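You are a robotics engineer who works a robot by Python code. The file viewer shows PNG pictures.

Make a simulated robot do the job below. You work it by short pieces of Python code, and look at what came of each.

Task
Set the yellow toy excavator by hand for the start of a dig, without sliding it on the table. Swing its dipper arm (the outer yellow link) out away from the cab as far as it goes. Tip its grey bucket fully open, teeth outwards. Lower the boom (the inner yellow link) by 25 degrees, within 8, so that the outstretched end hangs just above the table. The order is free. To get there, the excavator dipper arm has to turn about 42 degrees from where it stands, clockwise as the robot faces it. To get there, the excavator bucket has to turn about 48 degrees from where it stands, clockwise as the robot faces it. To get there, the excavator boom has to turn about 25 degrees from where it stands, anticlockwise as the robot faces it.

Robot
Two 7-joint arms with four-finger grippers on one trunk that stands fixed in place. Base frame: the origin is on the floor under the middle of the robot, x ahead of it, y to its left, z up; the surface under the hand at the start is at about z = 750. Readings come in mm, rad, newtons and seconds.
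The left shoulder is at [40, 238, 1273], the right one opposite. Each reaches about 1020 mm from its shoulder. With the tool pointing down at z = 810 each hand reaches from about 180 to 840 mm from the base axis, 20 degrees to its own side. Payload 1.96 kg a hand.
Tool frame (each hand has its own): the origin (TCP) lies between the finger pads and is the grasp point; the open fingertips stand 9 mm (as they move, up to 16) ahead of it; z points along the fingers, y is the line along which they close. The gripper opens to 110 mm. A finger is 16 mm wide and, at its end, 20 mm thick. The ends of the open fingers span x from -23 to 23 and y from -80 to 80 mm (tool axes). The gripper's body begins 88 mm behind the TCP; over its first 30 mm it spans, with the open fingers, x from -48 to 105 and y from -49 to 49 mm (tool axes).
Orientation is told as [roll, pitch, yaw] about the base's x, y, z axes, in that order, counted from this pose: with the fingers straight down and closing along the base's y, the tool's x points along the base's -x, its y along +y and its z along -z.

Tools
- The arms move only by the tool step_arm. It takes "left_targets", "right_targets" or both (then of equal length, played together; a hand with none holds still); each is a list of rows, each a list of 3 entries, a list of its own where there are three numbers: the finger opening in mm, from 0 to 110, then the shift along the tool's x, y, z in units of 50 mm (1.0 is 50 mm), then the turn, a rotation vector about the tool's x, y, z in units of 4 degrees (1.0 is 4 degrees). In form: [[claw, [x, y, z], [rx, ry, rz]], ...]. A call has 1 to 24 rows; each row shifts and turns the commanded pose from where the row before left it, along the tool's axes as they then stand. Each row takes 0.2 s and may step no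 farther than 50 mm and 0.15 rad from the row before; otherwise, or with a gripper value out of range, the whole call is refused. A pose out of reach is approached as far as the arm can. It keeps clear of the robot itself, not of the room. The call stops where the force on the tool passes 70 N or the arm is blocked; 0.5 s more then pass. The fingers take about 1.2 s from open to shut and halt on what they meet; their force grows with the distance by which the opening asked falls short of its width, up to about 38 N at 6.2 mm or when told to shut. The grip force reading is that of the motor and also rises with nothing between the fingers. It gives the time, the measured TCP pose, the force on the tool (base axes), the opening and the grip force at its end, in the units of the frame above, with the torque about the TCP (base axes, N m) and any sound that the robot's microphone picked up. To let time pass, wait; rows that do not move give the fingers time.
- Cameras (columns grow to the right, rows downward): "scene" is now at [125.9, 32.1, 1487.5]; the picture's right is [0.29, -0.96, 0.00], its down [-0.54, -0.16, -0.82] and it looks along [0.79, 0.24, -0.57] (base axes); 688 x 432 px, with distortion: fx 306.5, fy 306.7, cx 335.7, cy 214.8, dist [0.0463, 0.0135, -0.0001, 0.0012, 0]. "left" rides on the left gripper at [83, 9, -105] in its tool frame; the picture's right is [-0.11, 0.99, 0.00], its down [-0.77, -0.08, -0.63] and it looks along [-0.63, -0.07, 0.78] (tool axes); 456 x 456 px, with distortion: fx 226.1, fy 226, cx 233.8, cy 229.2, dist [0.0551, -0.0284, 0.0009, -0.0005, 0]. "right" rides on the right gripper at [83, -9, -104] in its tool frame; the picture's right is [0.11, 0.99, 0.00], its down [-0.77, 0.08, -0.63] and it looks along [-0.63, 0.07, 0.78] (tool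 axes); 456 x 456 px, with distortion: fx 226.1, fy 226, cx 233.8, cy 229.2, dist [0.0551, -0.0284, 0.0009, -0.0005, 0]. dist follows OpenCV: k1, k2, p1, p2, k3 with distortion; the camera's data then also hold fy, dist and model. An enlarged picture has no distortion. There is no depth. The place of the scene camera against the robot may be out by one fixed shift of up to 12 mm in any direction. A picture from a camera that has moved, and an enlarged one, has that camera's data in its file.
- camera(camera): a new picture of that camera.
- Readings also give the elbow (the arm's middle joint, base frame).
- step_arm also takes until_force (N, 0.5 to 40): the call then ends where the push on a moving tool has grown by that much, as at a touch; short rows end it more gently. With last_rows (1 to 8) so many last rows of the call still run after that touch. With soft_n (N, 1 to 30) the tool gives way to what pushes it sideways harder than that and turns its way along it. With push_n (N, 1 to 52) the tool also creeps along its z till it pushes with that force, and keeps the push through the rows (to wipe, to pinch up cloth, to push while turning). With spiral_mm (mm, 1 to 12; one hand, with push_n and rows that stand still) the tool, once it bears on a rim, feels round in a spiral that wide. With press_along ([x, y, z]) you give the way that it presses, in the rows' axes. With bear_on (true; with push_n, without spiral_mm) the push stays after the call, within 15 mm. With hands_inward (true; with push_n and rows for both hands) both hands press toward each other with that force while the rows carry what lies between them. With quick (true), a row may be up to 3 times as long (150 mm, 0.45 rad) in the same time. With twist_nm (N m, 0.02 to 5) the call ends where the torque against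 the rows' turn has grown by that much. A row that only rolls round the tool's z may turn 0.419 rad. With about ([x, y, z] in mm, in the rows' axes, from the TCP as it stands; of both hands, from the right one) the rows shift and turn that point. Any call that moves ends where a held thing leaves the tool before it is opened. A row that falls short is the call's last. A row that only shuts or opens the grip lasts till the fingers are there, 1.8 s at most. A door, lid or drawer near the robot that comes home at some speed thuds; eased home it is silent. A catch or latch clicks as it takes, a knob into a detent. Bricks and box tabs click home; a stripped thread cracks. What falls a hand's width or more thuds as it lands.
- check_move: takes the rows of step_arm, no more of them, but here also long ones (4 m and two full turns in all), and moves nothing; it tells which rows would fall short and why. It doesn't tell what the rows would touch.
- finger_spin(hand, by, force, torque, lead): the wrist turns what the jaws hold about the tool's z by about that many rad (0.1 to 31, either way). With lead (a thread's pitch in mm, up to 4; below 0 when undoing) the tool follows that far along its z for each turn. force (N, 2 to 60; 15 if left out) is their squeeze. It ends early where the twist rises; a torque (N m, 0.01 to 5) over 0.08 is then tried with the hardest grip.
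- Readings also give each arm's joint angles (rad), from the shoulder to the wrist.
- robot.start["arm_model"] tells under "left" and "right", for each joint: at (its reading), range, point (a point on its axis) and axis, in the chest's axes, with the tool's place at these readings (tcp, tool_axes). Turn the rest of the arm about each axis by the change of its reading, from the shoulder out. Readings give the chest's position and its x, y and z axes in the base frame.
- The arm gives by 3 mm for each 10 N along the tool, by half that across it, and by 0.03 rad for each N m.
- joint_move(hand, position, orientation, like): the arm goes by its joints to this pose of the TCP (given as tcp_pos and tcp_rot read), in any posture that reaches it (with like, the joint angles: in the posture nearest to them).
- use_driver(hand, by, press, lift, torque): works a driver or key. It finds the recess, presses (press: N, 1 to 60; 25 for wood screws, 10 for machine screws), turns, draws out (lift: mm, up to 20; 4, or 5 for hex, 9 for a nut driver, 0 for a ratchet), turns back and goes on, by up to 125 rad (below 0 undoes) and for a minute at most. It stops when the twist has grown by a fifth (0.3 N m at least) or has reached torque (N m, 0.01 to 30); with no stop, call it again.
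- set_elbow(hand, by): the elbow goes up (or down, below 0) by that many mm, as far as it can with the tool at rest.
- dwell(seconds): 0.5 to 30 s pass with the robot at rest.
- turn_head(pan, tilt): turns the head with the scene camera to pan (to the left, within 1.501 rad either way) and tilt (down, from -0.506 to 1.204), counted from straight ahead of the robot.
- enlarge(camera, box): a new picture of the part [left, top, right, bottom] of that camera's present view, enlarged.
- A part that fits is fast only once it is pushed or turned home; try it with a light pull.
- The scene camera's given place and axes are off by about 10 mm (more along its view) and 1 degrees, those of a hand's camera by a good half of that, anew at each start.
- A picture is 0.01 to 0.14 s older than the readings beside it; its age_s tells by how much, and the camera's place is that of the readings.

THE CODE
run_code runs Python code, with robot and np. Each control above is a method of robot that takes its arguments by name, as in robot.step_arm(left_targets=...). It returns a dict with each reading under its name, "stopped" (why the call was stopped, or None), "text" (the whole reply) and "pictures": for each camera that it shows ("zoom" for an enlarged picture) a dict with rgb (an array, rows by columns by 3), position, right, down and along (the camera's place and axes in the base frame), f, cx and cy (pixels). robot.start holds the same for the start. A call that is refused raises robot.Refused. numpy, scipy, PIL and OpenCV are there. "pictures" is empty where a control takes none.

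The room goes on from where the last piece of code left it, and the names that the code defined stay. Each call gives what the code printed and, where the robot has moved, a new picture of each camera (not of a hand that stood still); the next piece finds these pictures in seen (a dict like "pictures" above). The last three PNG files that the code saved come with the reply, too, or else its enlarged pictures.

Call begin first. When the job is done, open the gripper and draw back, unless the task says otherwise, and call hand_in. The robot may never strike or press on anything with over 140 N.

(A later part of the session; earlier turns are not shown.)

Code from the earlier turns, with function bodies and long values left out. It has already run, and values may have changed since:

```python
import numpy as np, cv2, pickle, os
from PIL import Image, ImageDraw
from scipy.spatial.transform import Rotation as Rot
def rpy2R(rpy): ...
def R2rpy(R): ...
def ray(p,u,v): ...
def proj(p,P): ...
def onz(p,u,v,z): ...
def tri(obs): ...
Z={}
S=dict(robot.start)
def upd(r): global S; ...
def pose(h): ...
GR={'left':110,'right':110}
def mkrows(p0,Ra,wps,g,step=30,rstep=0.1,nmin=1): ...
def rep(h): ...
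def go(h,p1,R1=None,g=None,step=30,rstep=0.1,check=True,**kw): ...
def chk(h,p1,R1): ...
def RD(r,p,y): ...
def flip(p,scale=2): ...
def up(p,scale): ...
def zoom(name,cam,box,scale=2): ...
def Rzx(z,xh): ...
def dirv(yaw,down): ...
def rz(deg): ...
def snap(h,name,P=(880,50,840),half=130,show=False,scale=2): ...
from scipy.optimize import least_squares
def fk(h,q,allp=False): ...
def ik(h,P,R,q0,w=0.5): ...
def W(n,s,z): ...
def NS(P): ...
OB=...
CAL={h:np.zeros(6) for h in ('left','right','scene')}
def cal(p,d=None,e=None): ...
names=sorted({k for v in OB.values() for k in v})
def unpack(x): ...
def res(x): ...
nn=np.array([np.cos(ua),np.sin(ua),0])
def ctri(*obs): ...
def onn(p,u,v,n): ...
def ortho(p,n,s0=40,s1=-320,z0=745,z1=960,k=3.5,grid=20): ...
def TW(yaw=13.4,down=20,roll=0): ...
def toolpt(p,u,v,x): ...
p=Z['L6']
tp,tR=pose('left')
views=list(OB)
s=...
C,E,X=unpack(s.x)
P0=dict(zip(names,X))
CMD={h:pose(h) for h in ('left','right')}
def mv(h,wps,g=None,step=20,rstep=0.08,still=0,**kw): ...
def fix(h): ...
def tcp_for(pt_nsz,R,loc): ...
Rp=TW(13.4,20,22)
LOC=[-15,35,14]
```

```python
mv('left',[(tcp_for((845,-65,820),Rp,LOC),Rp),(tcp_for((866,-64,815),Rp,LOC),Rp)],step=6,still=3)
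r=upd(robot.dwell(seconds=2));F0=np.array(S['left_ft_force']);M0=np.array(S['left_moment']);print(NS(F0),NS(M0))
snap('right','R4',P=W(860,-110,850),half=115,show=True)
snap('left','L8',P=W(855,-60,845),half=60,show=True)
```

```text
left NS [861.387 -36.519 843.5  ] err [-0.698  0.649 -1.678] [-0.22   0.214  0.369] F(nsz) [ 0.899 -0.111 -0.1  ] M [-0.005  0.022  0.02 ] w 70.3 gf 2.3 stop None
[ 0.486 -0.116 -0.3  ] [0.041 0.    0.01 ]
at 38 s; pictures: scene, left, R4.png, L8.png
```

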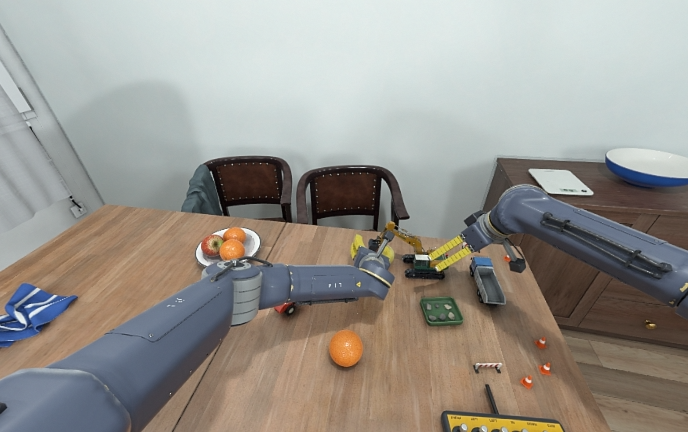

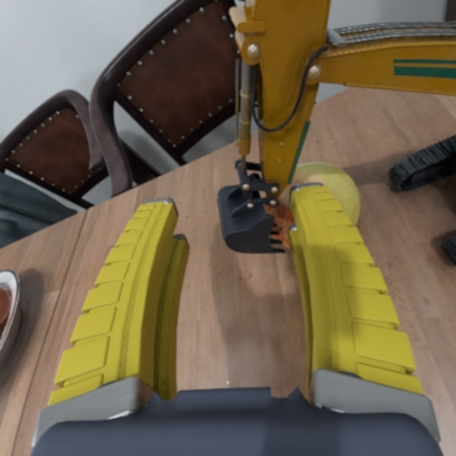

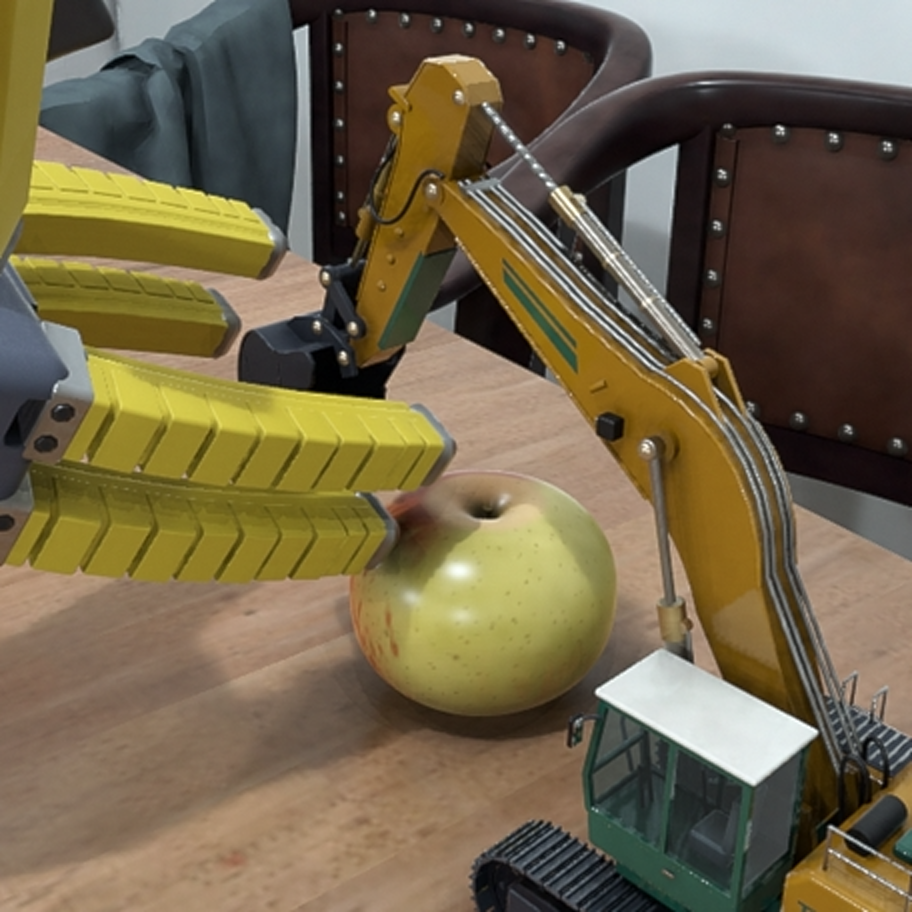

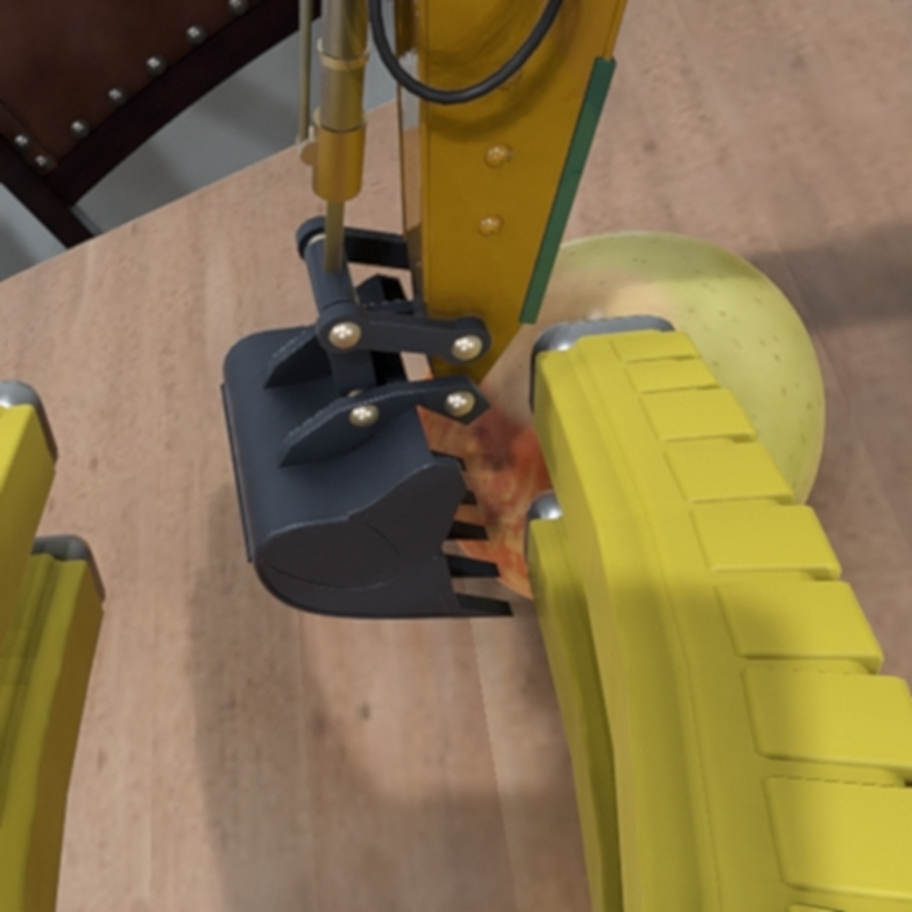

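```python
def track(a,b,uv,h=14,sr=60):
    A=cv2.cvtColor(np.ascontiguousarray(a['rgb']),cv2.COLOR_RGB2GRAY).astype('f4');B=cv2.cvtColor(np.ascontiguousarray(b['rgb']),cv2.COLOR_RGB2GRAY).astype('f4')
    T=cv2.getRectSubPix(A,(2*h+1,2*h+1),(float(uv[0]),float(uv[1])));Q=cv2.getRectSubPix(B,(2*(h+sr)+1,)*2,(float(uv[0]),float(uv[1])))
    m=cv2.matchTemplate(Q,T,cv2.TM_CCOEFF_NORMED);j,i=np.unravel_index(m.argmax(),m.shape)
    dx=dy=0
    if 0<i<2*sr and 0<j<2*sr:
        dx=.5*(m[j,i-1]-m[j,i+1])/(m[j,i-1]-2*m[j,i]+m[j,i+1]);dy=.5*(m[j-1,i]-m[j+1,i])/(m[j-1,i]-2*m[j,i]+m[j+1,i])
    return np.array([uv[0]+i+dx-sr,uv[1]+j+dy-sr]),m.max()
RP0=dict(dtop=(459,98),dpiv=(431,189),bcyl=(647,450),bpiv=(344,358),ear=(318,328),link=(354,328),cNL=(597,692),cNR=(750,783),cFR=(816,731),apple=(486,510),trk=(490,880))
NP={k:NS(P0[k])[0] for k in P0};NP['apple']=898;NP['trk']=827
def Rsnap(name,show=True): return snap('right',name,P=W(860,-110,850),half=115,show=show)
def ang(a,b): return np.degrees(np.arctan2(b[2]-a[2],b[1]-a[1]))
Q0={k:onn(cal(Z['R4']),*RP0[k],NP[k]) for k in RP0}
def report(name,uvs):
    Q={k:onn(cal(Z[name]),*uvs[k],NP[k]) for k in uvs}
    for k in Q: print(k,np.round(uvs[k],1),Q[k],'d',Q[k]-Q0[k])
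    d=lambda a,b: ang(Q[a],Q[b])-ang(Q0[a],Q0[b])
    b=d('bcyl','dpiv');dd=d('dpiv','bpiv');k=d('bpiv','ear')
    print('boom %.1f dipper %.1f bucket %.1f'%(b,dd-b,k-dd))
    return Q
mv('left',[(tcp_for((867,-52,815),Rp,LOC),Rp)],step=2,still=2)
r=upd(robot.dwell(seconds=1));print(NS(S['left_ft_force']-F0),NS(S['left_moment']-M0))
Rsnap('R5');snap('left','L9',P=W(855,-55,845),half=60,show=True)
uv={k:track(Z['R4'],Z['R5'],RP0[k],h=10,sr=30)[0] for k in RP0}
Q=report('R5',uv)
```

```text
left NS [862.408 -23.604 843.8  ] err [-0.677  1.564 -1.378] [-0.266  0.247  0.27 ] F(nsz) [ 0.658 -0.26   0.7  ] M [-0.01   0.002 -0.01 ] w 70.3 gf 2.6 stop None
[-0.885 -1.126  0.4  ] [-0.032 -0.003 -0.03 ]
dtop [458.1  98.9] [ 862.554 -101.717  933.292] d [ 0.     0.306 -0.254]
dpiv [430.6 190. ] [860.515 -95.412 911.067] d [ 0.     0.182 -0.277]
bcyl [646.4 450.1] [ 855.927 -167.735  871.785] d [ 0.     0.188 -0.104]
bpiv [344. 359.] [859.848 -64.459 858.922] d [-0.     0.062 -0.294]
ear [319.6 325.1] [859.825 -54.564 865.46 ] d [-0.    -0.64   1.011]
link [354.  328.9] [859.602 -68.818 868.66 ] d [-0.     0.047 -0.278]
cNL [597.1 691.9] [ 833.618 -177.125  827.175] d [0.    0.006 0.001]
cNR [750. 783.] [ 833.55  -215.462  826.726] d [ 0.     0.028 -0.034]
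cFR [816. 731.] [ 855.521 -215.997  827.392] d [-0.     0.03  -0.033]
apple [486.4 510.1] [898.    -81.159 807.234] d [ 0.    -0.101 -0.011]
trk [490.2 880.1] [ 827.    -155.563  767.777] d [-0.    -0.021 -0.016]
boom -0.1 dipper -0.0 bucket 7.3
at 41 s; pictures: scene, left, R5.png, L9.png
```

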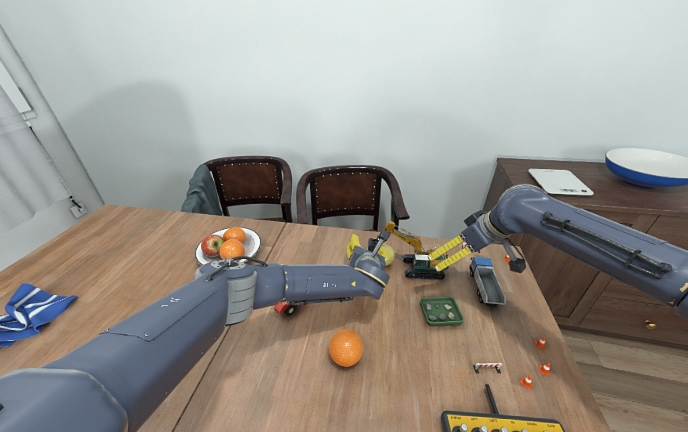

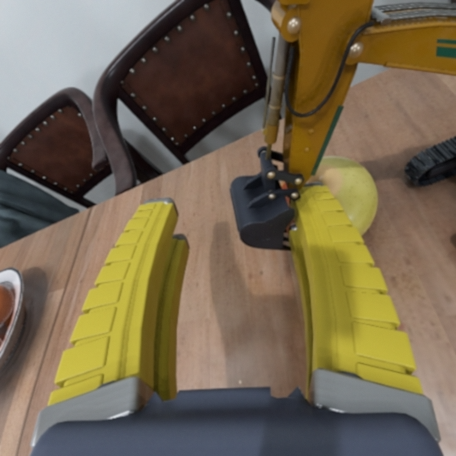

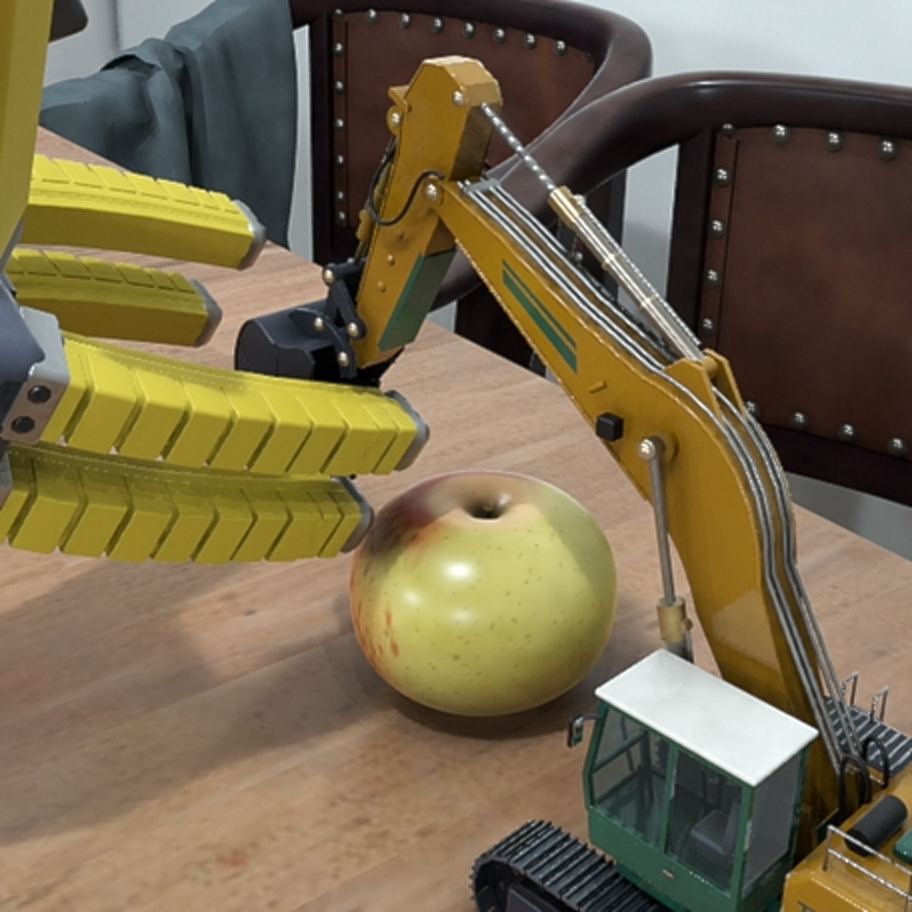

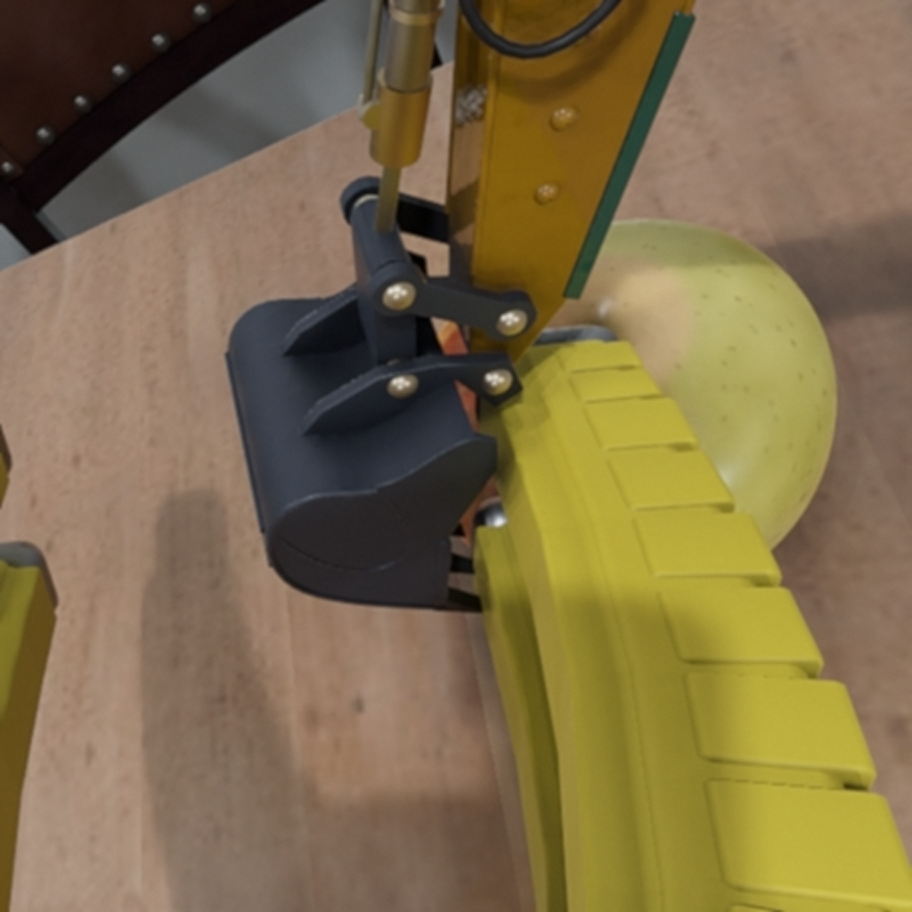

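```python
DP=np.array([-97.26,910.25]);BP=np.array([-66.27,858.57]);TT=np.array([-57.2,810.9])
def rot2(p,c,a):
    a=np.radians(a);d=np.array(p)-c;return c+np.array([d[0]*np.cos(a)-d[1]*np.sin(a),d[0]*np.sin(a)+d[1]*np.cos(a)])
def tooth(kb,kd): return rot2(rot2(TT,BP,kb),DP,kd)
LC=[-15,35,6]
def pushpose(kb,kd,gap=0,lean=22,along=0,n=861):
    th=kb+kd;phi=th+lean
    t=np.interp(phi,[25,75],[18,4])
    R=Rot.from_rotvec(nn*np.radians(phi)).as_matrix()@TW(13.4,t,0)
    T=tooth(kb,kd);m=np.array([np.cos(np.radians(phi)),np.sin(np.radians(phi))]);upd_=np.array([-m[1],m[0]])
    T=T-gap*m+along*upd_
    return tcp_for((n,T[0],T[1]),R,LC),R
# reach/clearance along the whole path
q=np.array(S['left_joint angles'])
for kb,kd in [(7,0),(20,0),(35,0),(48,0),(48,15),(48,30),(48,44)]:
    P,R=pushpose(kb,kd);q,e=ik('left',P,R,q,2);pts=fk('left',q,True)[2]
    print(kb,kd,NS(P),q,round(e,1),'wrist',pts[5],'elbow',pts[3])
p,R=pose('left');print('finger now',NS(p+R@np.array(LC)),tooth(7.3,0))
```

```text
7 0 [859.614 -28.65  843.407] [ 1.012  0.234 -1.56   1.022  0.109 -1.396 -1.393] 0.0 wrist [638.14   89.613 901.301] elbow [ 411.177  309.654 1039.636]
20 0 [858.595 -26.122 852.169] [ 1.027  0.227 -1.632  1.01   0.08  -1.458 -1.507] 0.0 wrist [633.564  88.191 890.974] elbow [ 413.909  306.523 1043.122]
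35 0 [857.431 -25.65  862.658] [ 1.053  0.23  -1.725  1.014  0.052 -1.503 -1.657] 0.0 wrist [628.05   92.389 882.179] elbow [ 417.873  308.324 1050.299]
48 0 [856.438 -27.368 871.603] [ 1.085  0.241 -1.813  1.036  0.038 -1.519 -1.804] 0.0 wrist [623.424  99.671 878.957] elbow [ 422.604  313.71  1060.41 ]
48 15 [856.061 -19.631 890.999] [ 1.139  0.275 -1.888  1.109  0.082 -1.564 -2.015] 0.0 wrist [619.822 111.199 892.401] elbow [ 429.772  329.261 1080.539]
48 30 [856.061 -17.294 911.747] [ 1.196  0.288 -1.954  1.163  0.147 -1.617 -2.236] 0.0 wrist [619.239 113.645 909.003] elbow [ 438.012  335.274 1101.626]
48 44 [856.061 -20.031 931.048] [ 1.252  0.286 -2.018  1.203  0.208 -1.658 -2.44 ] 0.0 wrist [619.611 112.08  924.597] elbow [ 446.159  335.476 1122.272]
finger now [858.713 -50.429 816.272] [-51.216 812.439]
at 41 s; pictures: none, as the robot has not moved
```

```python
mv('left',[pushpose(7,0,gap=3,along=1)],step=2,rstep=0.04,still=1)
mv('left',[pushpose(a,0,along=1) for a in np.arange(7,28.1,3)],step=3,rstep=0.06,still=2)
r=upd(robot.dwell(seconds=1));print(NS(S['left_ft_force']-F0),NS(S['left_moment']-M0))
Rsnap('R6');snap('left','L10',P=W(855,-55,850),half=60,show=True)
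uv={k:track(Z['R4'],Z['R6'],RP0[k],h=10,sr=30)[0] for k in RP0}
Q=report('R6',uv)
```

```text
left NS [859.146 -31.256 841.   ] err [-0.468  0.502 -1.827] [-0.329  0.212  0.333] F(nsz) [-0.144 -0.171  0.   ] M [-0.024 -0.015  0.   ] w 70.3 gf 2.7 stop None
left NS [858.359 -25.929 857.2  ] err [ 0.387  0.378 -1.193] [-0.123  0.088 -0.005] F(nsz) [-0.435 -0.102 -0.4  ] M [ 0.026  0.025 -0.03 ] w 70.3 gf 2.9 stop None
[-1.274 -1.033  0.7  ] [-0.005  0.022 -0.03 ]
dtop [458.2  99.2] [ 862.554 -101.776  933.225] d [-0.     0.247 -0.322]
dpiv [430.8 190.1] [860.515 -95.532 911.073] d [ 0.     0.061 -0.271]
bcyl [646.1 450.1] [ 855.927 -167.686  871.782] d [-0.     0.237 -0.108]
bpiv [354.3 329.8] [859.848 -68.702 868.343] d [ 0.    -4.181  9.127]
ear [327.  317.5] [859.825 -57.713 868.518] d [ 0.    -3.789  4.069]
link [354.7 329.1] [859.602 -69.141 868.721] d [ 0.    -0.276 -0.217]
cNL [597.  691.3] [ 833.618 -177.106  827.329] d [0.    0.025 0.155]
cNR [749.5 782.6] [ 833.55  -215.364  826.777] d [0.    0.126 0.018]
cFR [815.5 730.9] [ 855.521 -215.926  827.386] d [ 0.     0.101 -0.039]
apple [486.5 509.8] [898.    -81.242 807.377] d [ 0.    -0.184  0.132]
trk [490.  880.1] [ 827.    -155.555  767.772] d [ 0.    -0.013 -0.02 ]
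boom -0.0 dipper 1.4 bucket -26.7
at 45 s; pictures: scene, left, R6.png, L10.png
```

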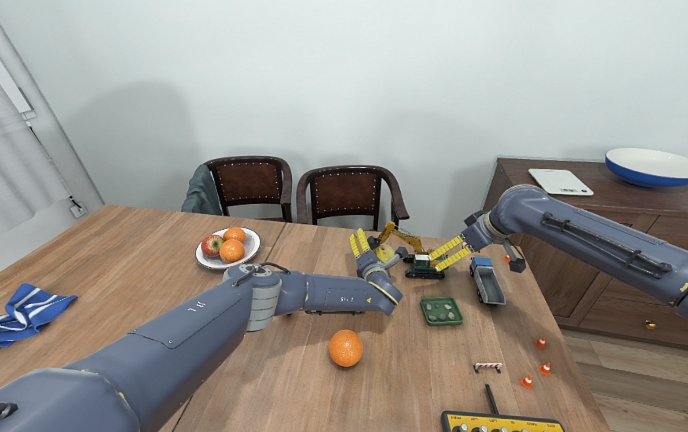

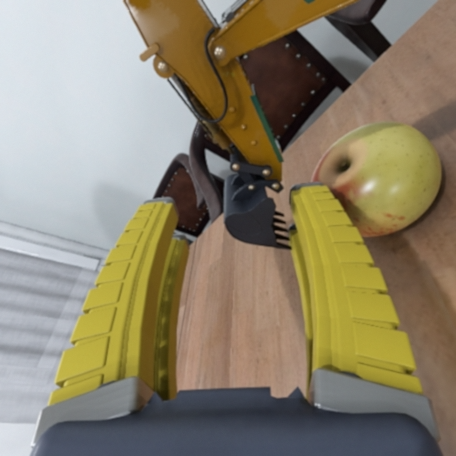

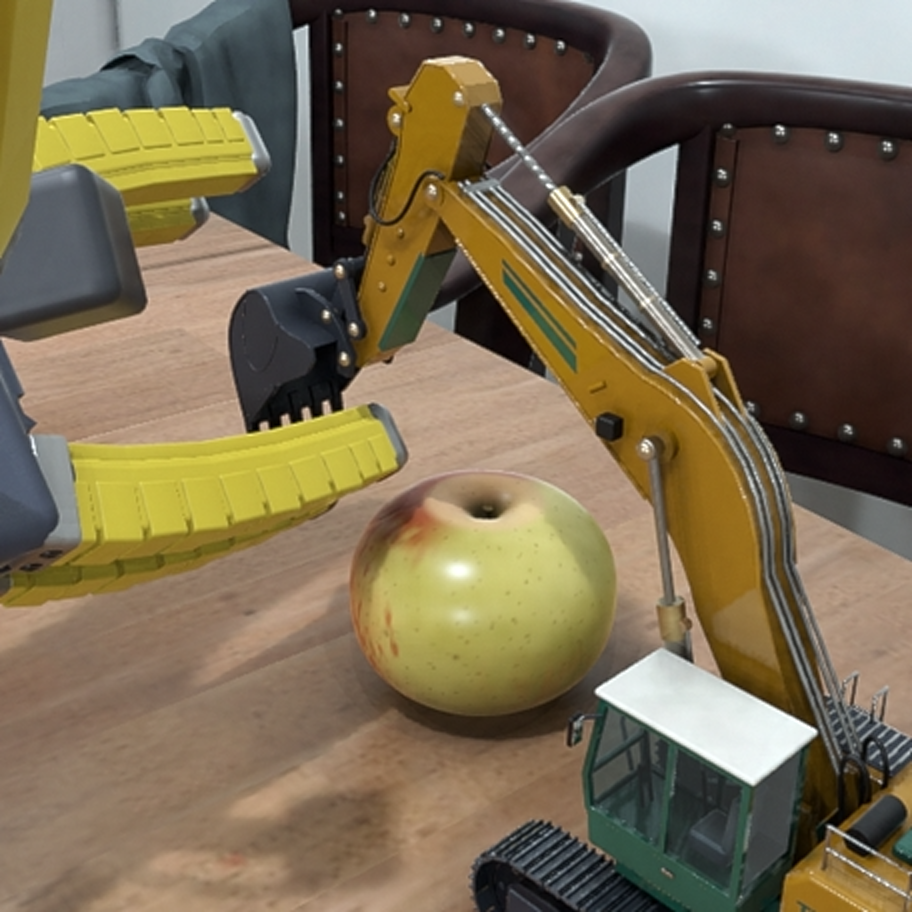

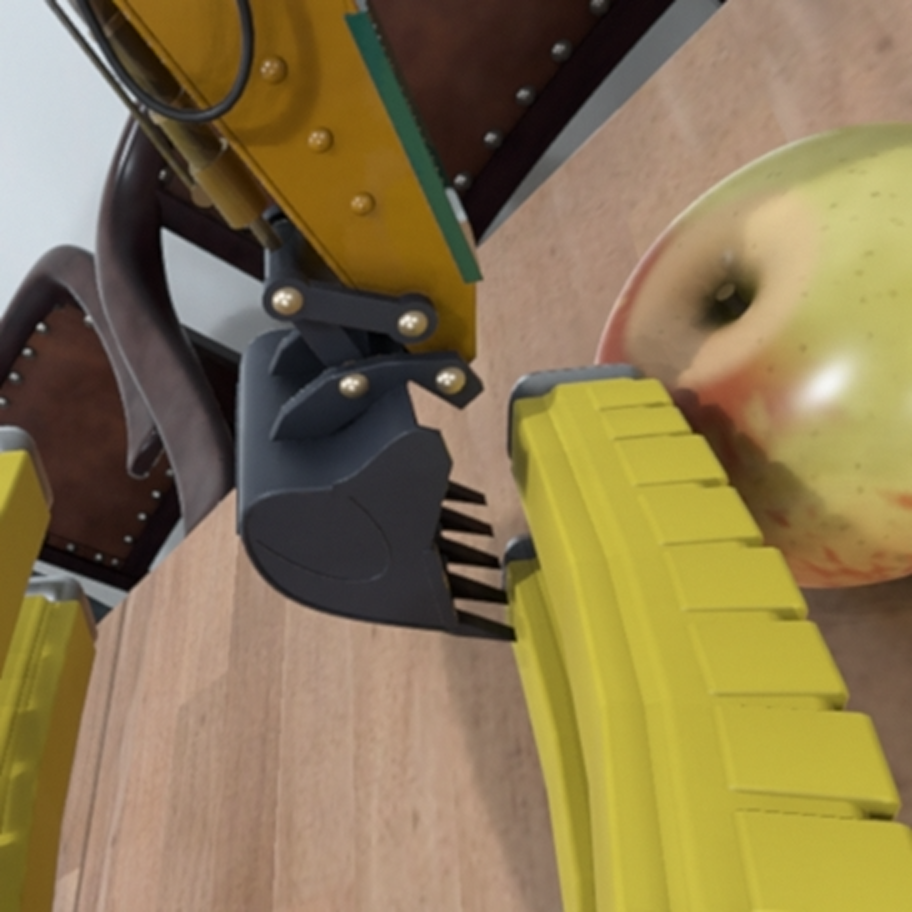

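```python
def meas(name,**uvs):
    Q={k:onn(cal(Z[name]),*uvs[k],NP[k]) for k in uvs};B={k:NS(P0[k]) for k in P0}
    for k in Q: print(k,Q[k],'d',Q[k]-B[k] if k in B else '')
    for a,b in (('bcyl','dpiv'),('dpiv','bpiv'),('dtop','bpiv'),('dcyl','bpiv'),('bpiv','ear'),('bpiv','tooth'),('ear','tooth'),('cNR','cNL')):
        if a in Q and b in Q: print(' ',a,b,'abs turn %.1f'%((ang(Q[a],Q[b])-ang(B[a],B[b])+180)%360-180),'len %.1f / %.1f'%(np.linalg.norm((Q[a]-Q[b])[1:]),np.linalg.norm((B[a]-B[b])[1:])))
    return Q
meas('L10',bpiv=(451,380),ear=(352,385),tooth=(516,640),link=(412,322))
mv('left',[pushpose(a,0,along=1) for a in np.arange(31,46.1,3)],step=3,rstep=0.06,still=2)
r=upd(robot.dwell(seconds=1));print(NS(S['left_ft_force']-F0),NS(S['left_moment']-M0))
Rsnap('R7');snap('left','L11',P=W(855,-55,860),half=70,show=True)
def base(name,ks=('cNL','cNR','cFR','apple','trk','bcyl','dpiv')):
    for k in ks:
        uv,c=track(Z['R4'],Z[name],RP0[k],h=10,sr=25);print(k,onn(cal(Z[name]),*uv,NP[k])[1:]-Q0[k][1:],round(float(c),2),end='; ')
    print()
base('R7')
```

```text
bpiv [859.848 -65.924 859.54 ] d [0.    0.341 0.967]
ear [859.825 -58.701 869.442] d [ 0.    -3.431  5.309]
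tooth [852.356 -36.34  821.331] d [ 0.    20.871 10.392]
link [859.602 -70.106 869.28 ] d [0.    0.185 1.157]
  bpiv ear abs turn 27.1 len 12.3 / 12.3
  bpiv tooth abs turn 27.0 len 48.3 / 48.5
  ear tooth abs turn 27.0 len 53.1 / 53.2
left NS [856.603 -27.258 869.   ] err [ 0.013  0.647 -1.628] [0.081 0.078 0.165] F(nsz) [ 0.264  0.245 -0.9  ] M [0.014 0.017 0.02 ] w 70.3 gf 2.2 stop None
[-0.31 -0.44  0.  ] [-0.01   0.002  0.01 ]
cNL [-1.438  0.708] 0.99; cNR [-0.973  0.543] 0.99; cFR [-0.976  0.434] 0.99; apple [-2.017  0.715] 0.97; trk [-1.855  1.303] 0.9; bcyl [-1.145  0.107] 0.98; dpiv [-1.707 -0.309] 0.96;
at 48 s; pictures: scene, left, R7.png, L11.png
```

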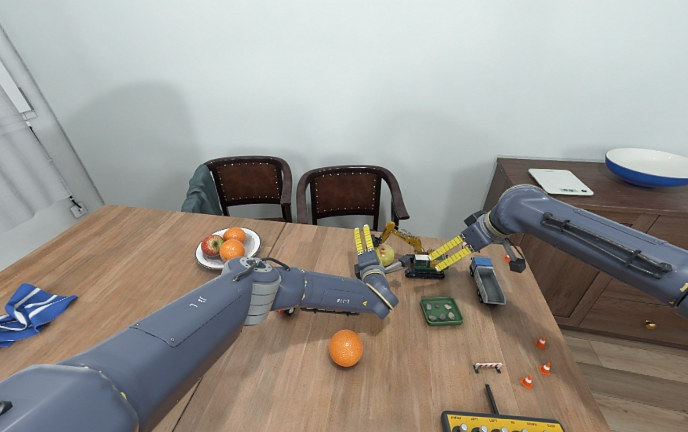

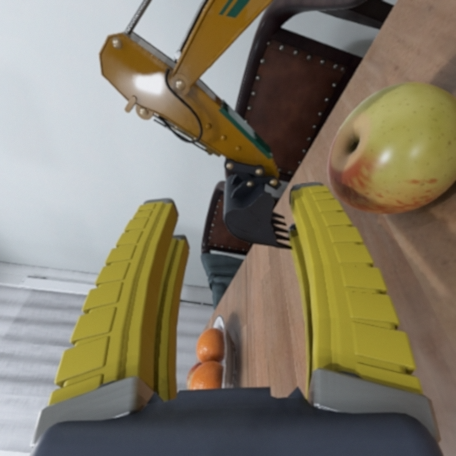

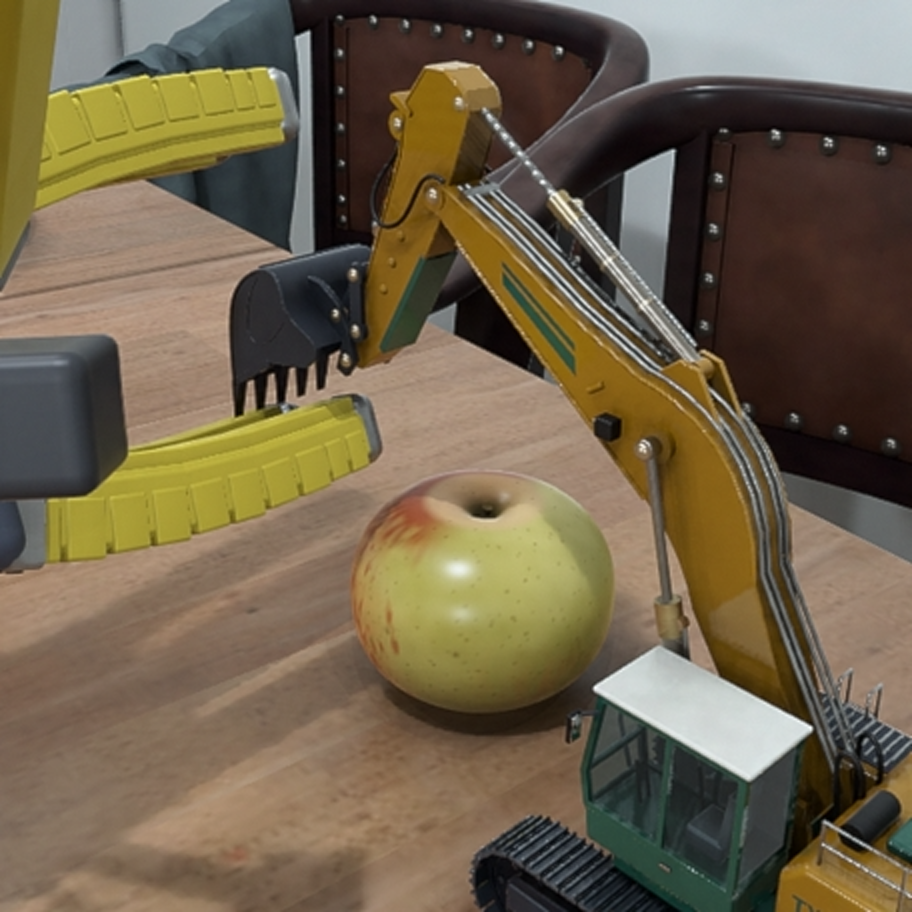

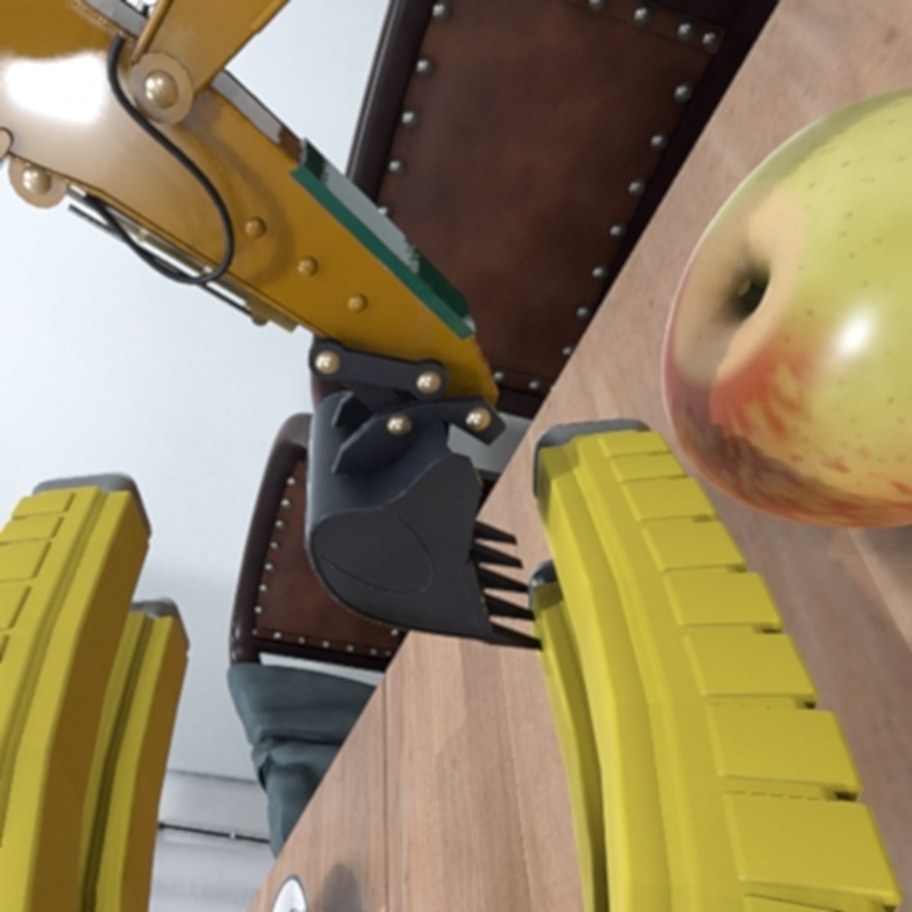

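```python
meas('L11',dpiv=(160,89),dcyl=(34,180),bpiv=(478,419),ear=(398,425),tooth=(541,649),link=(428,381))
RBOX=None
def Rsnap(name,show=True):
    p=robot.enlarge(camera='right',box=[170,130,340,300])['pictures']['zoom']
    pu=flip(p,2);pu['hand']='right';pu['tp'],pu['tR']=pose('right');Z[name]=pu
    if show: Image.fromarray(pu['rgb']).save(name+'.png')
Rsnap('R8',False)
mv('left',[pushpose(48,0,along=1),pushpose(50,1,along=1),pushpose(50,3,along=1),pushpose(50,5,along=1)],step=2,rstep=0.06,still=2)
r=upd(robot.dwell(seconds=1));print(NS(S['left_ft_force']-F0),NS(S['left_moment']-M0))
Rsnap('R9');snap('left','L12',P=W(855,-55,872),half=70,show=True)
print(S['right_tcp_pos'],S['right_tcp_rot'],Z['R4']['tp'],R2rpy(Z['R4']['tR']))
```

```text
dpiv [860.515 -95.172 910.526] d [0.    2.085 0.273]
dcyl [862.337 -80.839 924.77 ] d [-0.     2.07   0.674]
bpiv [859.848 -64.126 859.622] d [-0.     2.139  1.049]
ear [859.825 -60.011 870.999] d [ 0.    -4.741  6.867]
tooth [852.356 -24.857 832.19 ] d [ 0.    32.353 21.251]
link [859.602 -68.43  869.177] d [0.    1.86  1.054]
  dpiv bpiv abs turn 0.4 len 59.6 / 60.3
  dcyl bpiv abs turn 0.1 len 67.3 / 67.6
  bpiv ear abs turn 43.3 len 12.1 / 12.3
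  bpiv tooth abs turn 44.3 len 47.9 / 48.5
  ear tooth abs turn 44.3 len 52.4 / 53.2
left NS [855.297 -25.405 877.2  ] err [-0.764  0.316 -2.143] [-0.351  0.221  0.309] F(nsz) [-0.204  0.871 -1.3  ] M [0.002 0.01  0.   ] w 70.5 gf 3.0 stop None
[-0.76   0.695 -0.3  ] [-0.014 -0.017  0.03 ]
[775.1, -70.8, 948.4] [-0.003, -0.516, 0.874] [775.1 -70.9 948.4] [-0.003 -0.516  0.874]
at 51 s; pictures: scene, left, R9.png, L12.png
```

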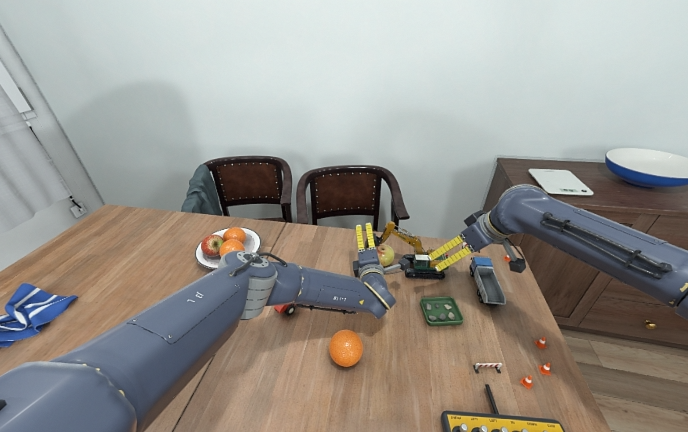

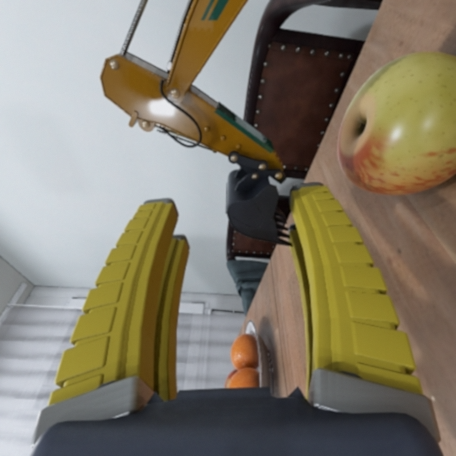

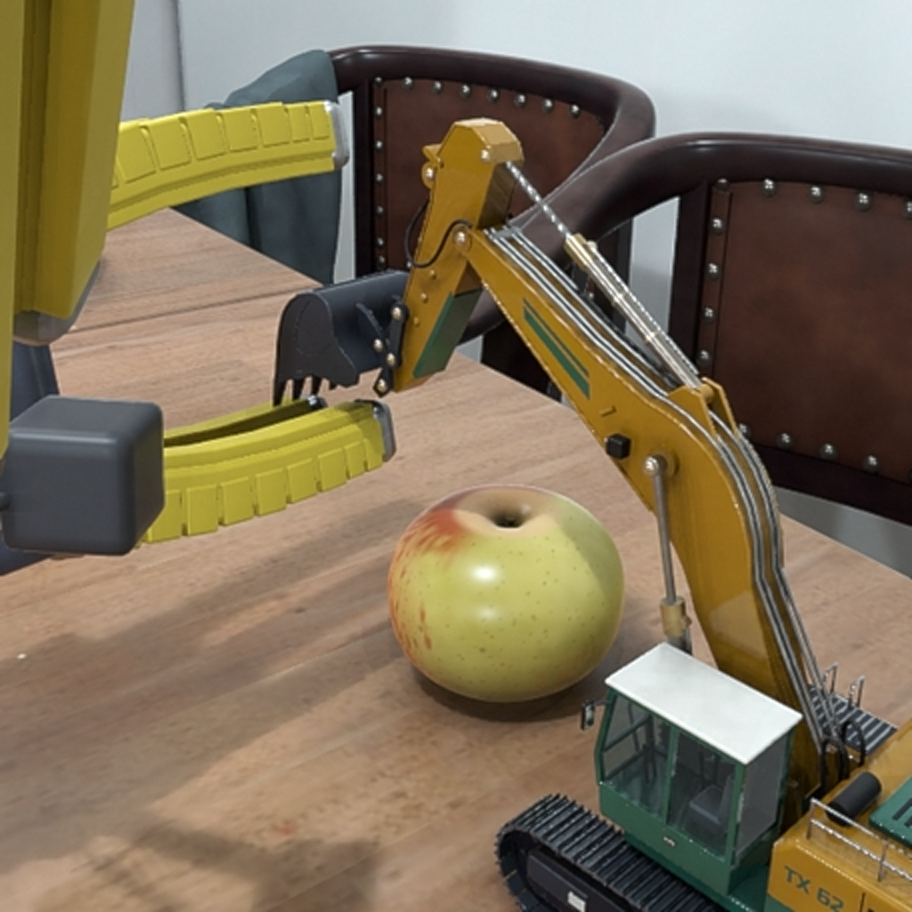

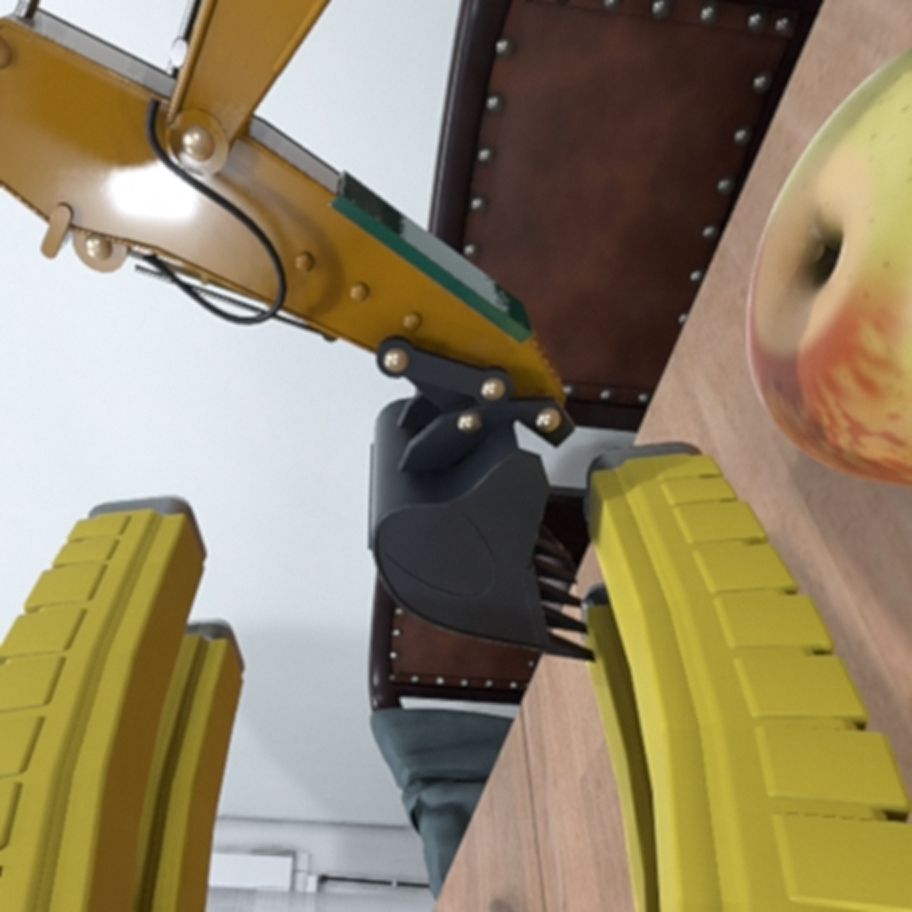

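```python
Q=meas('L12',dpiv=(196,143),dcyl=(97,247),bpiv=(547,420),ear=(468,422),tooth=(596,660),link=(492,388))
tp,tR=pose('left');print('tooth in tool',tR.T@(W(*Q['tooth'])-tp))
RP8=dict(dtop=(485,156),dpiv=(461,238),bcyl=(652,466),bpiv=(382,387),cNL=(605,682),cNR=(743,764),cFR=(802,716),apple=(508,518),trk=(577,900))
def base(name,ks=('cNL','cNR','cFR','apple','trk','bcyl','dpiv'),ref='R8'):
    pr=cal(Z[ref])
    for k in ks:
        uv,c=track(Z[ref],Z[name],RP8[k],h=10,sr=25);print(k,np.round(onn(pr,*uv,NP[k])[1:]-onn(pr,*RP8[k],NP[k])[1:],1),round(float(c),2),end='; ')
    print()
base('R9',ks=list(RP8))
```

```text
dpiv [860.515 -96.747 910.482] d [-0.     0.511  0.229]
dcyl [862.337 -82.5   924.603] d [0.    0.409 0.506]
bpiv [859.848 -65.197 859.52 ] d [-0.     1.068  0.947]
ear [859.825 -63.546 871.447] d [ 0.    -8.276  7.315]
tooth [852.356 -21.18  840.22 ] d [-0.    36.03  29.281]
link [859.602 -69.626 868.97 ] d [-0.     0.665  0.847]
  dpiv bpiv abs turn 0.8 len 59.9 / 60.3
  dcyl bpiv abs turn 0.6 len 67.3 / 67.6
  bpiv ear abs turn 55.3 len 12.0 / 12.3
  bpiv tooth abs turn 55.6 len 48.1 / 48.5
  ear tooth abs turn 55.7 len 52.6 / 53.2
tooth in tool [-12.883  35.005  -1.844]
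dtop [-0.  0.] 0.98; dpiv [0.1 0. ] 0.97; bcyl [-0.1 -0. ] 0.99; bpiv [1.  0.1] 0.89; cNL [-0.1 -0.2] 0.99; cNR [-0.2 -0. ] 0.99; cFR [-0. -0.] 0.99; apple [ 0.1 -0.1] 1.0; trk [-0.1 -0.1] 0.99;
at 51 s; pictures: none, as the robot has not moved
```

```python
mv('left',[pushpose(55,kd,along=1) for kd in (2,4,6,7)],step=2,rstep=0.06,still=2)
r=upd(robot.dwell(seconds=1));print(NS(S['left_ft_force']-F0),NS(S['left_moment']-M0))
Rsnap('R10');snap('left','L13',P=W(855,-55,880),half=70,show=True)
base('R10',ks=list(RP8))
```

```text
left NS [856.474 -24.349 883.5  ] err [ 0.413  2.139 -1.381] [0.055 0.105 0.285] F(nsz) [-0.195  0.046 -0.4  ] M [ 0.029 -0.007  0.01 ] w 70.3 gf 2.4 stop None
[-1.283 -0.208  0.   ] [-0.041 -0.    -0.02 ]
dtop [-2.8  0.7] 0.96; dpiv [-1.2  1.2] 0.95; bcyl [-1.1  0.4] 0.98; bpiv [2.4 3.4] 0.86; cNL [-0.3 -0.1] 1.0; cNR [-0.3 -0. ] 1.0; cFR [-0.4  0. ] 0.98; apple [ 0.  -0.1] 0.99; trk [-0.3 -0.1] 0.99;
at 54 s; pictures: scene, left, R10.png, L13.png
```

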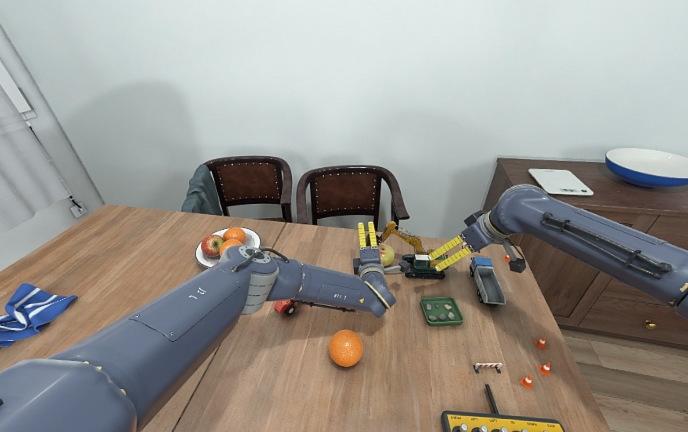

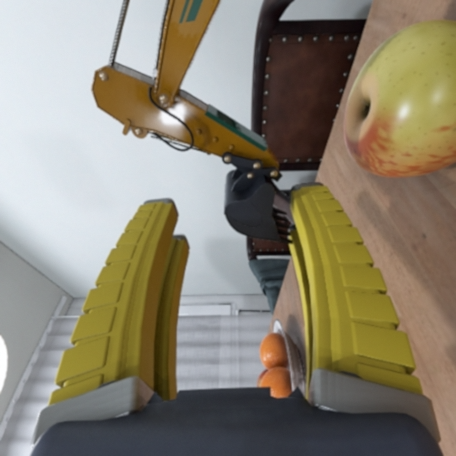

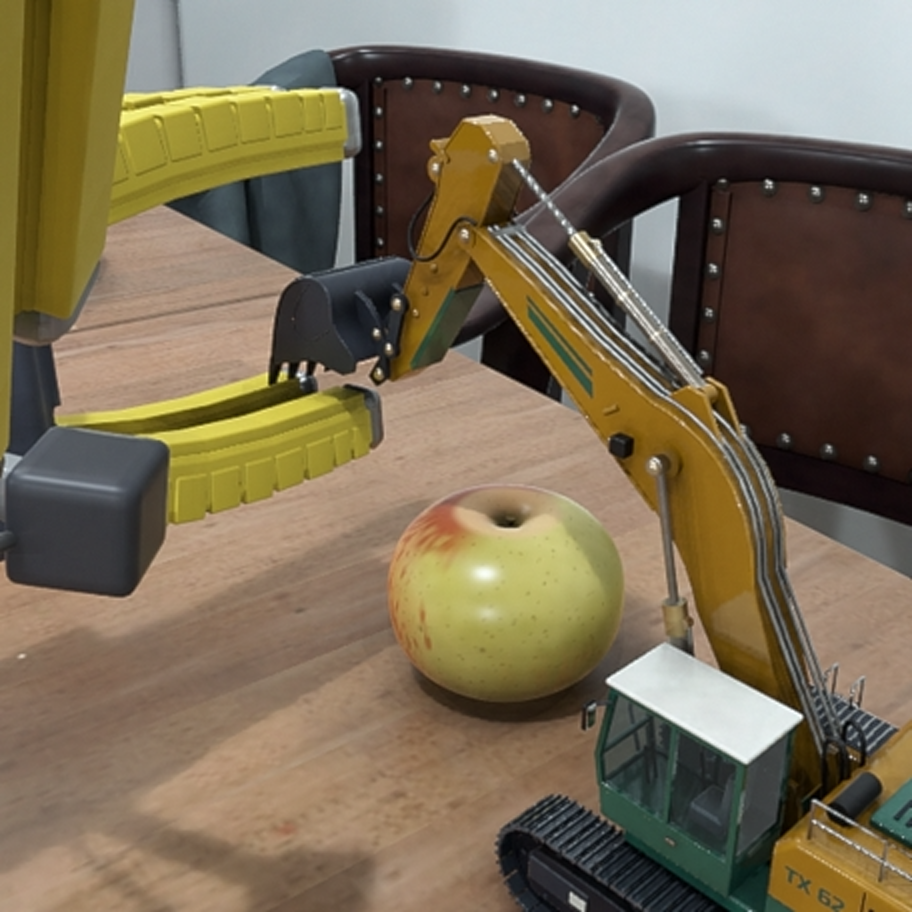

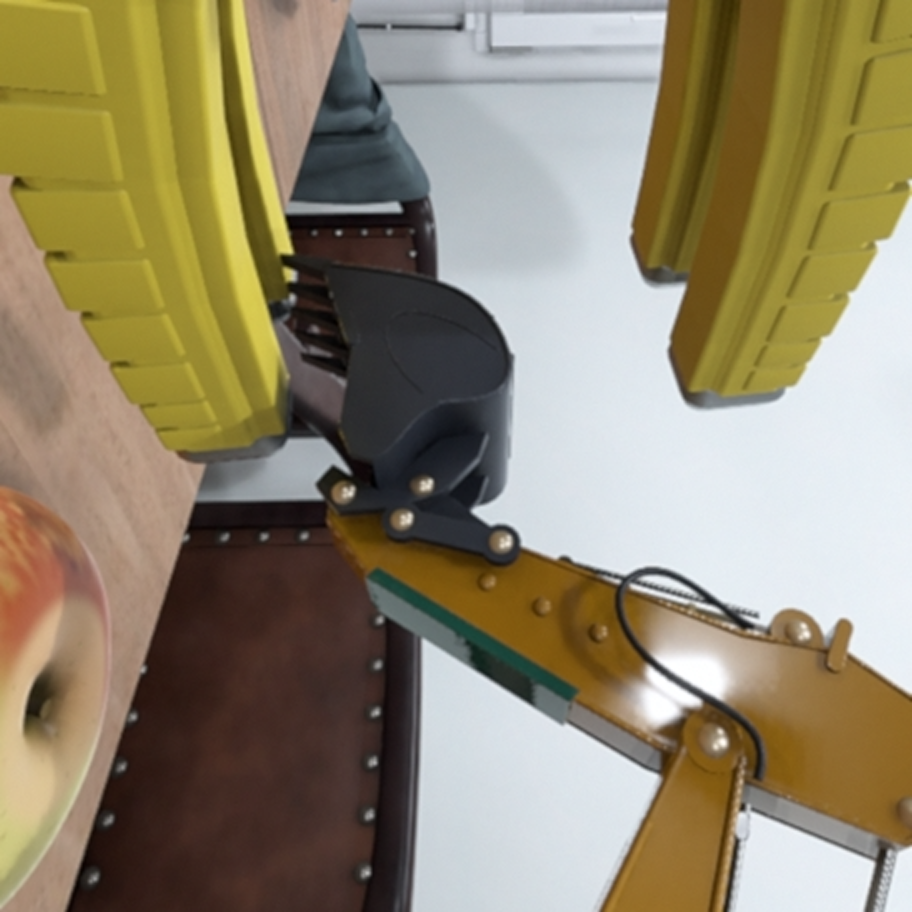

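```python
Q=meas('L13',dpiv=(713,739),dcyl=(797,631),bpiv=(343,493),ear=(422,485),tooth=(280,259),link=(402,520))
tp,tR=pose('left');print('tooth in tool',tR.T@(W(*Q['tooth'])-tp))
```

```text
dpiv [860.515 -97.99  912.458] d [ 0.    -0.732  2.205]
dcyl [862.337 -84.536 927.381] d [ 0.    -1.627  3.284]
bpiv [859.848 -63.807 863.377] d [0.    2.458 4.804]
ear [859.825 -62.658 875.382] d [ 0.    -7.388 11.25 ]
tooth [852.356 -19.748 848.105] d [ 0.    37.463 37.166]
link [859.602 -68.552 872.645] d [0.    1.739 4.522]
  dpiv bpiv abs turn 3.9 len 59.8 / 60.3
  dcyl bpiv abs turn 3.7 len 67.3 / 67.6
  bpiv ear abs turn 57.7 len 12.1 / 12.3
  bpiv tooth abs turn 60.1 len 46.6 / 48.5
  ear tooth abs turn 59.6 len 50.8 / 53.2
tooth in tool [-8.54  34.628 -3.291]
at 54 s; pictures: none, as the robot has not moved
```

```python
BO=np.array([-212,797.])
def tooth3(kb,kd,ko): return rot2(tooth(kb,kd),BO,ko)
def pp(kb,kd,ko,gap=0,lean=-6,x=15,n=861,t=4):
    phi=kb+kd+ko+lean
    R=Rot.from_rotvec(nn*np.radians(phi)).as_matrix()@TW(13.4,t,0)
    T=tooth3(kb,kd,ko);m=np.array([np.cos(np.radians(phi)),np.sin(np.radians(phi))])
    T=T-gap*m
    return tcp_for((n,T[0],T[1]),R,[x,35,6]),R
print(tooth3(55,3.4,.6))
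for w in [pp(55,3.4,.6,gap=7,lean=22,x=-11),pp(55,3.4,.6,gap=7,lean=15,x=15),pp(55,3.4,.6,gap=5,x=15)]:
    print(NS(w[0]),[NS(w[0]+w[1]@np.array(c)) for c in ([23,54,14],[23,35,14],[-23,54,14])])
mv('left',[pp(55,3.4,.6,gap=7,lean=22,x=-11),pp(55,3.4,.6,gap=7,lean=15,x=15),pp(55,3.4,.6,gap=5,x=15)],step=4,rstep=0.06,still=2)
snap('left','L14',P=W(855,-50,875),half=75,show=True);Rsnap('R11');base('R11',ks=list(RP8))
```

```text
[-18.4   845.276]
[855.782 -25.271 874.713] [array([871.352, -55.416, 824.814]), array([871.352, -52.444, 843.58 ]), array([868.143, -10.093, 817.636])]
[853.968   3.299 868.182] [array([869.539, -32.702, 822.329]), array([869.539, -27.465, 840.593]), array([866.33 ,  11.409, 809.68 ])]
[853.968  11.27  860.481] [array([869.539, -38.772, 830.575]), array([869.539, -27.337, 845.749]), array([866.33 ,  -2.124, 802.959])]
left NS [853.18   12.312 859.3  ] err [-0.788  1.042 -1.181] [-0.317  0.389  0.276] F(nsz) [ 0.278 -0.991  0.9  ] M [0.014 0.017 0.01 ] w 70.3 gf 2.0 stop None
dtop [-2.8  0.8] 0.95; dpiv [-1.2  1.2] 0.93; bcyl [-1.   0.4] 0.98; bpiv [2.5 3.4] 0.86; cNL [-0.3 -0.1] 0.99; cNR [-0.3  0. ] 0.99; cFR [-0.3  0. ] 0.98; apple [ 0. -0.] 0.99; trk [-0.3  0. ] 0.99;
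at 58 s; pictures: scene, left, L14.png, R11.png
```

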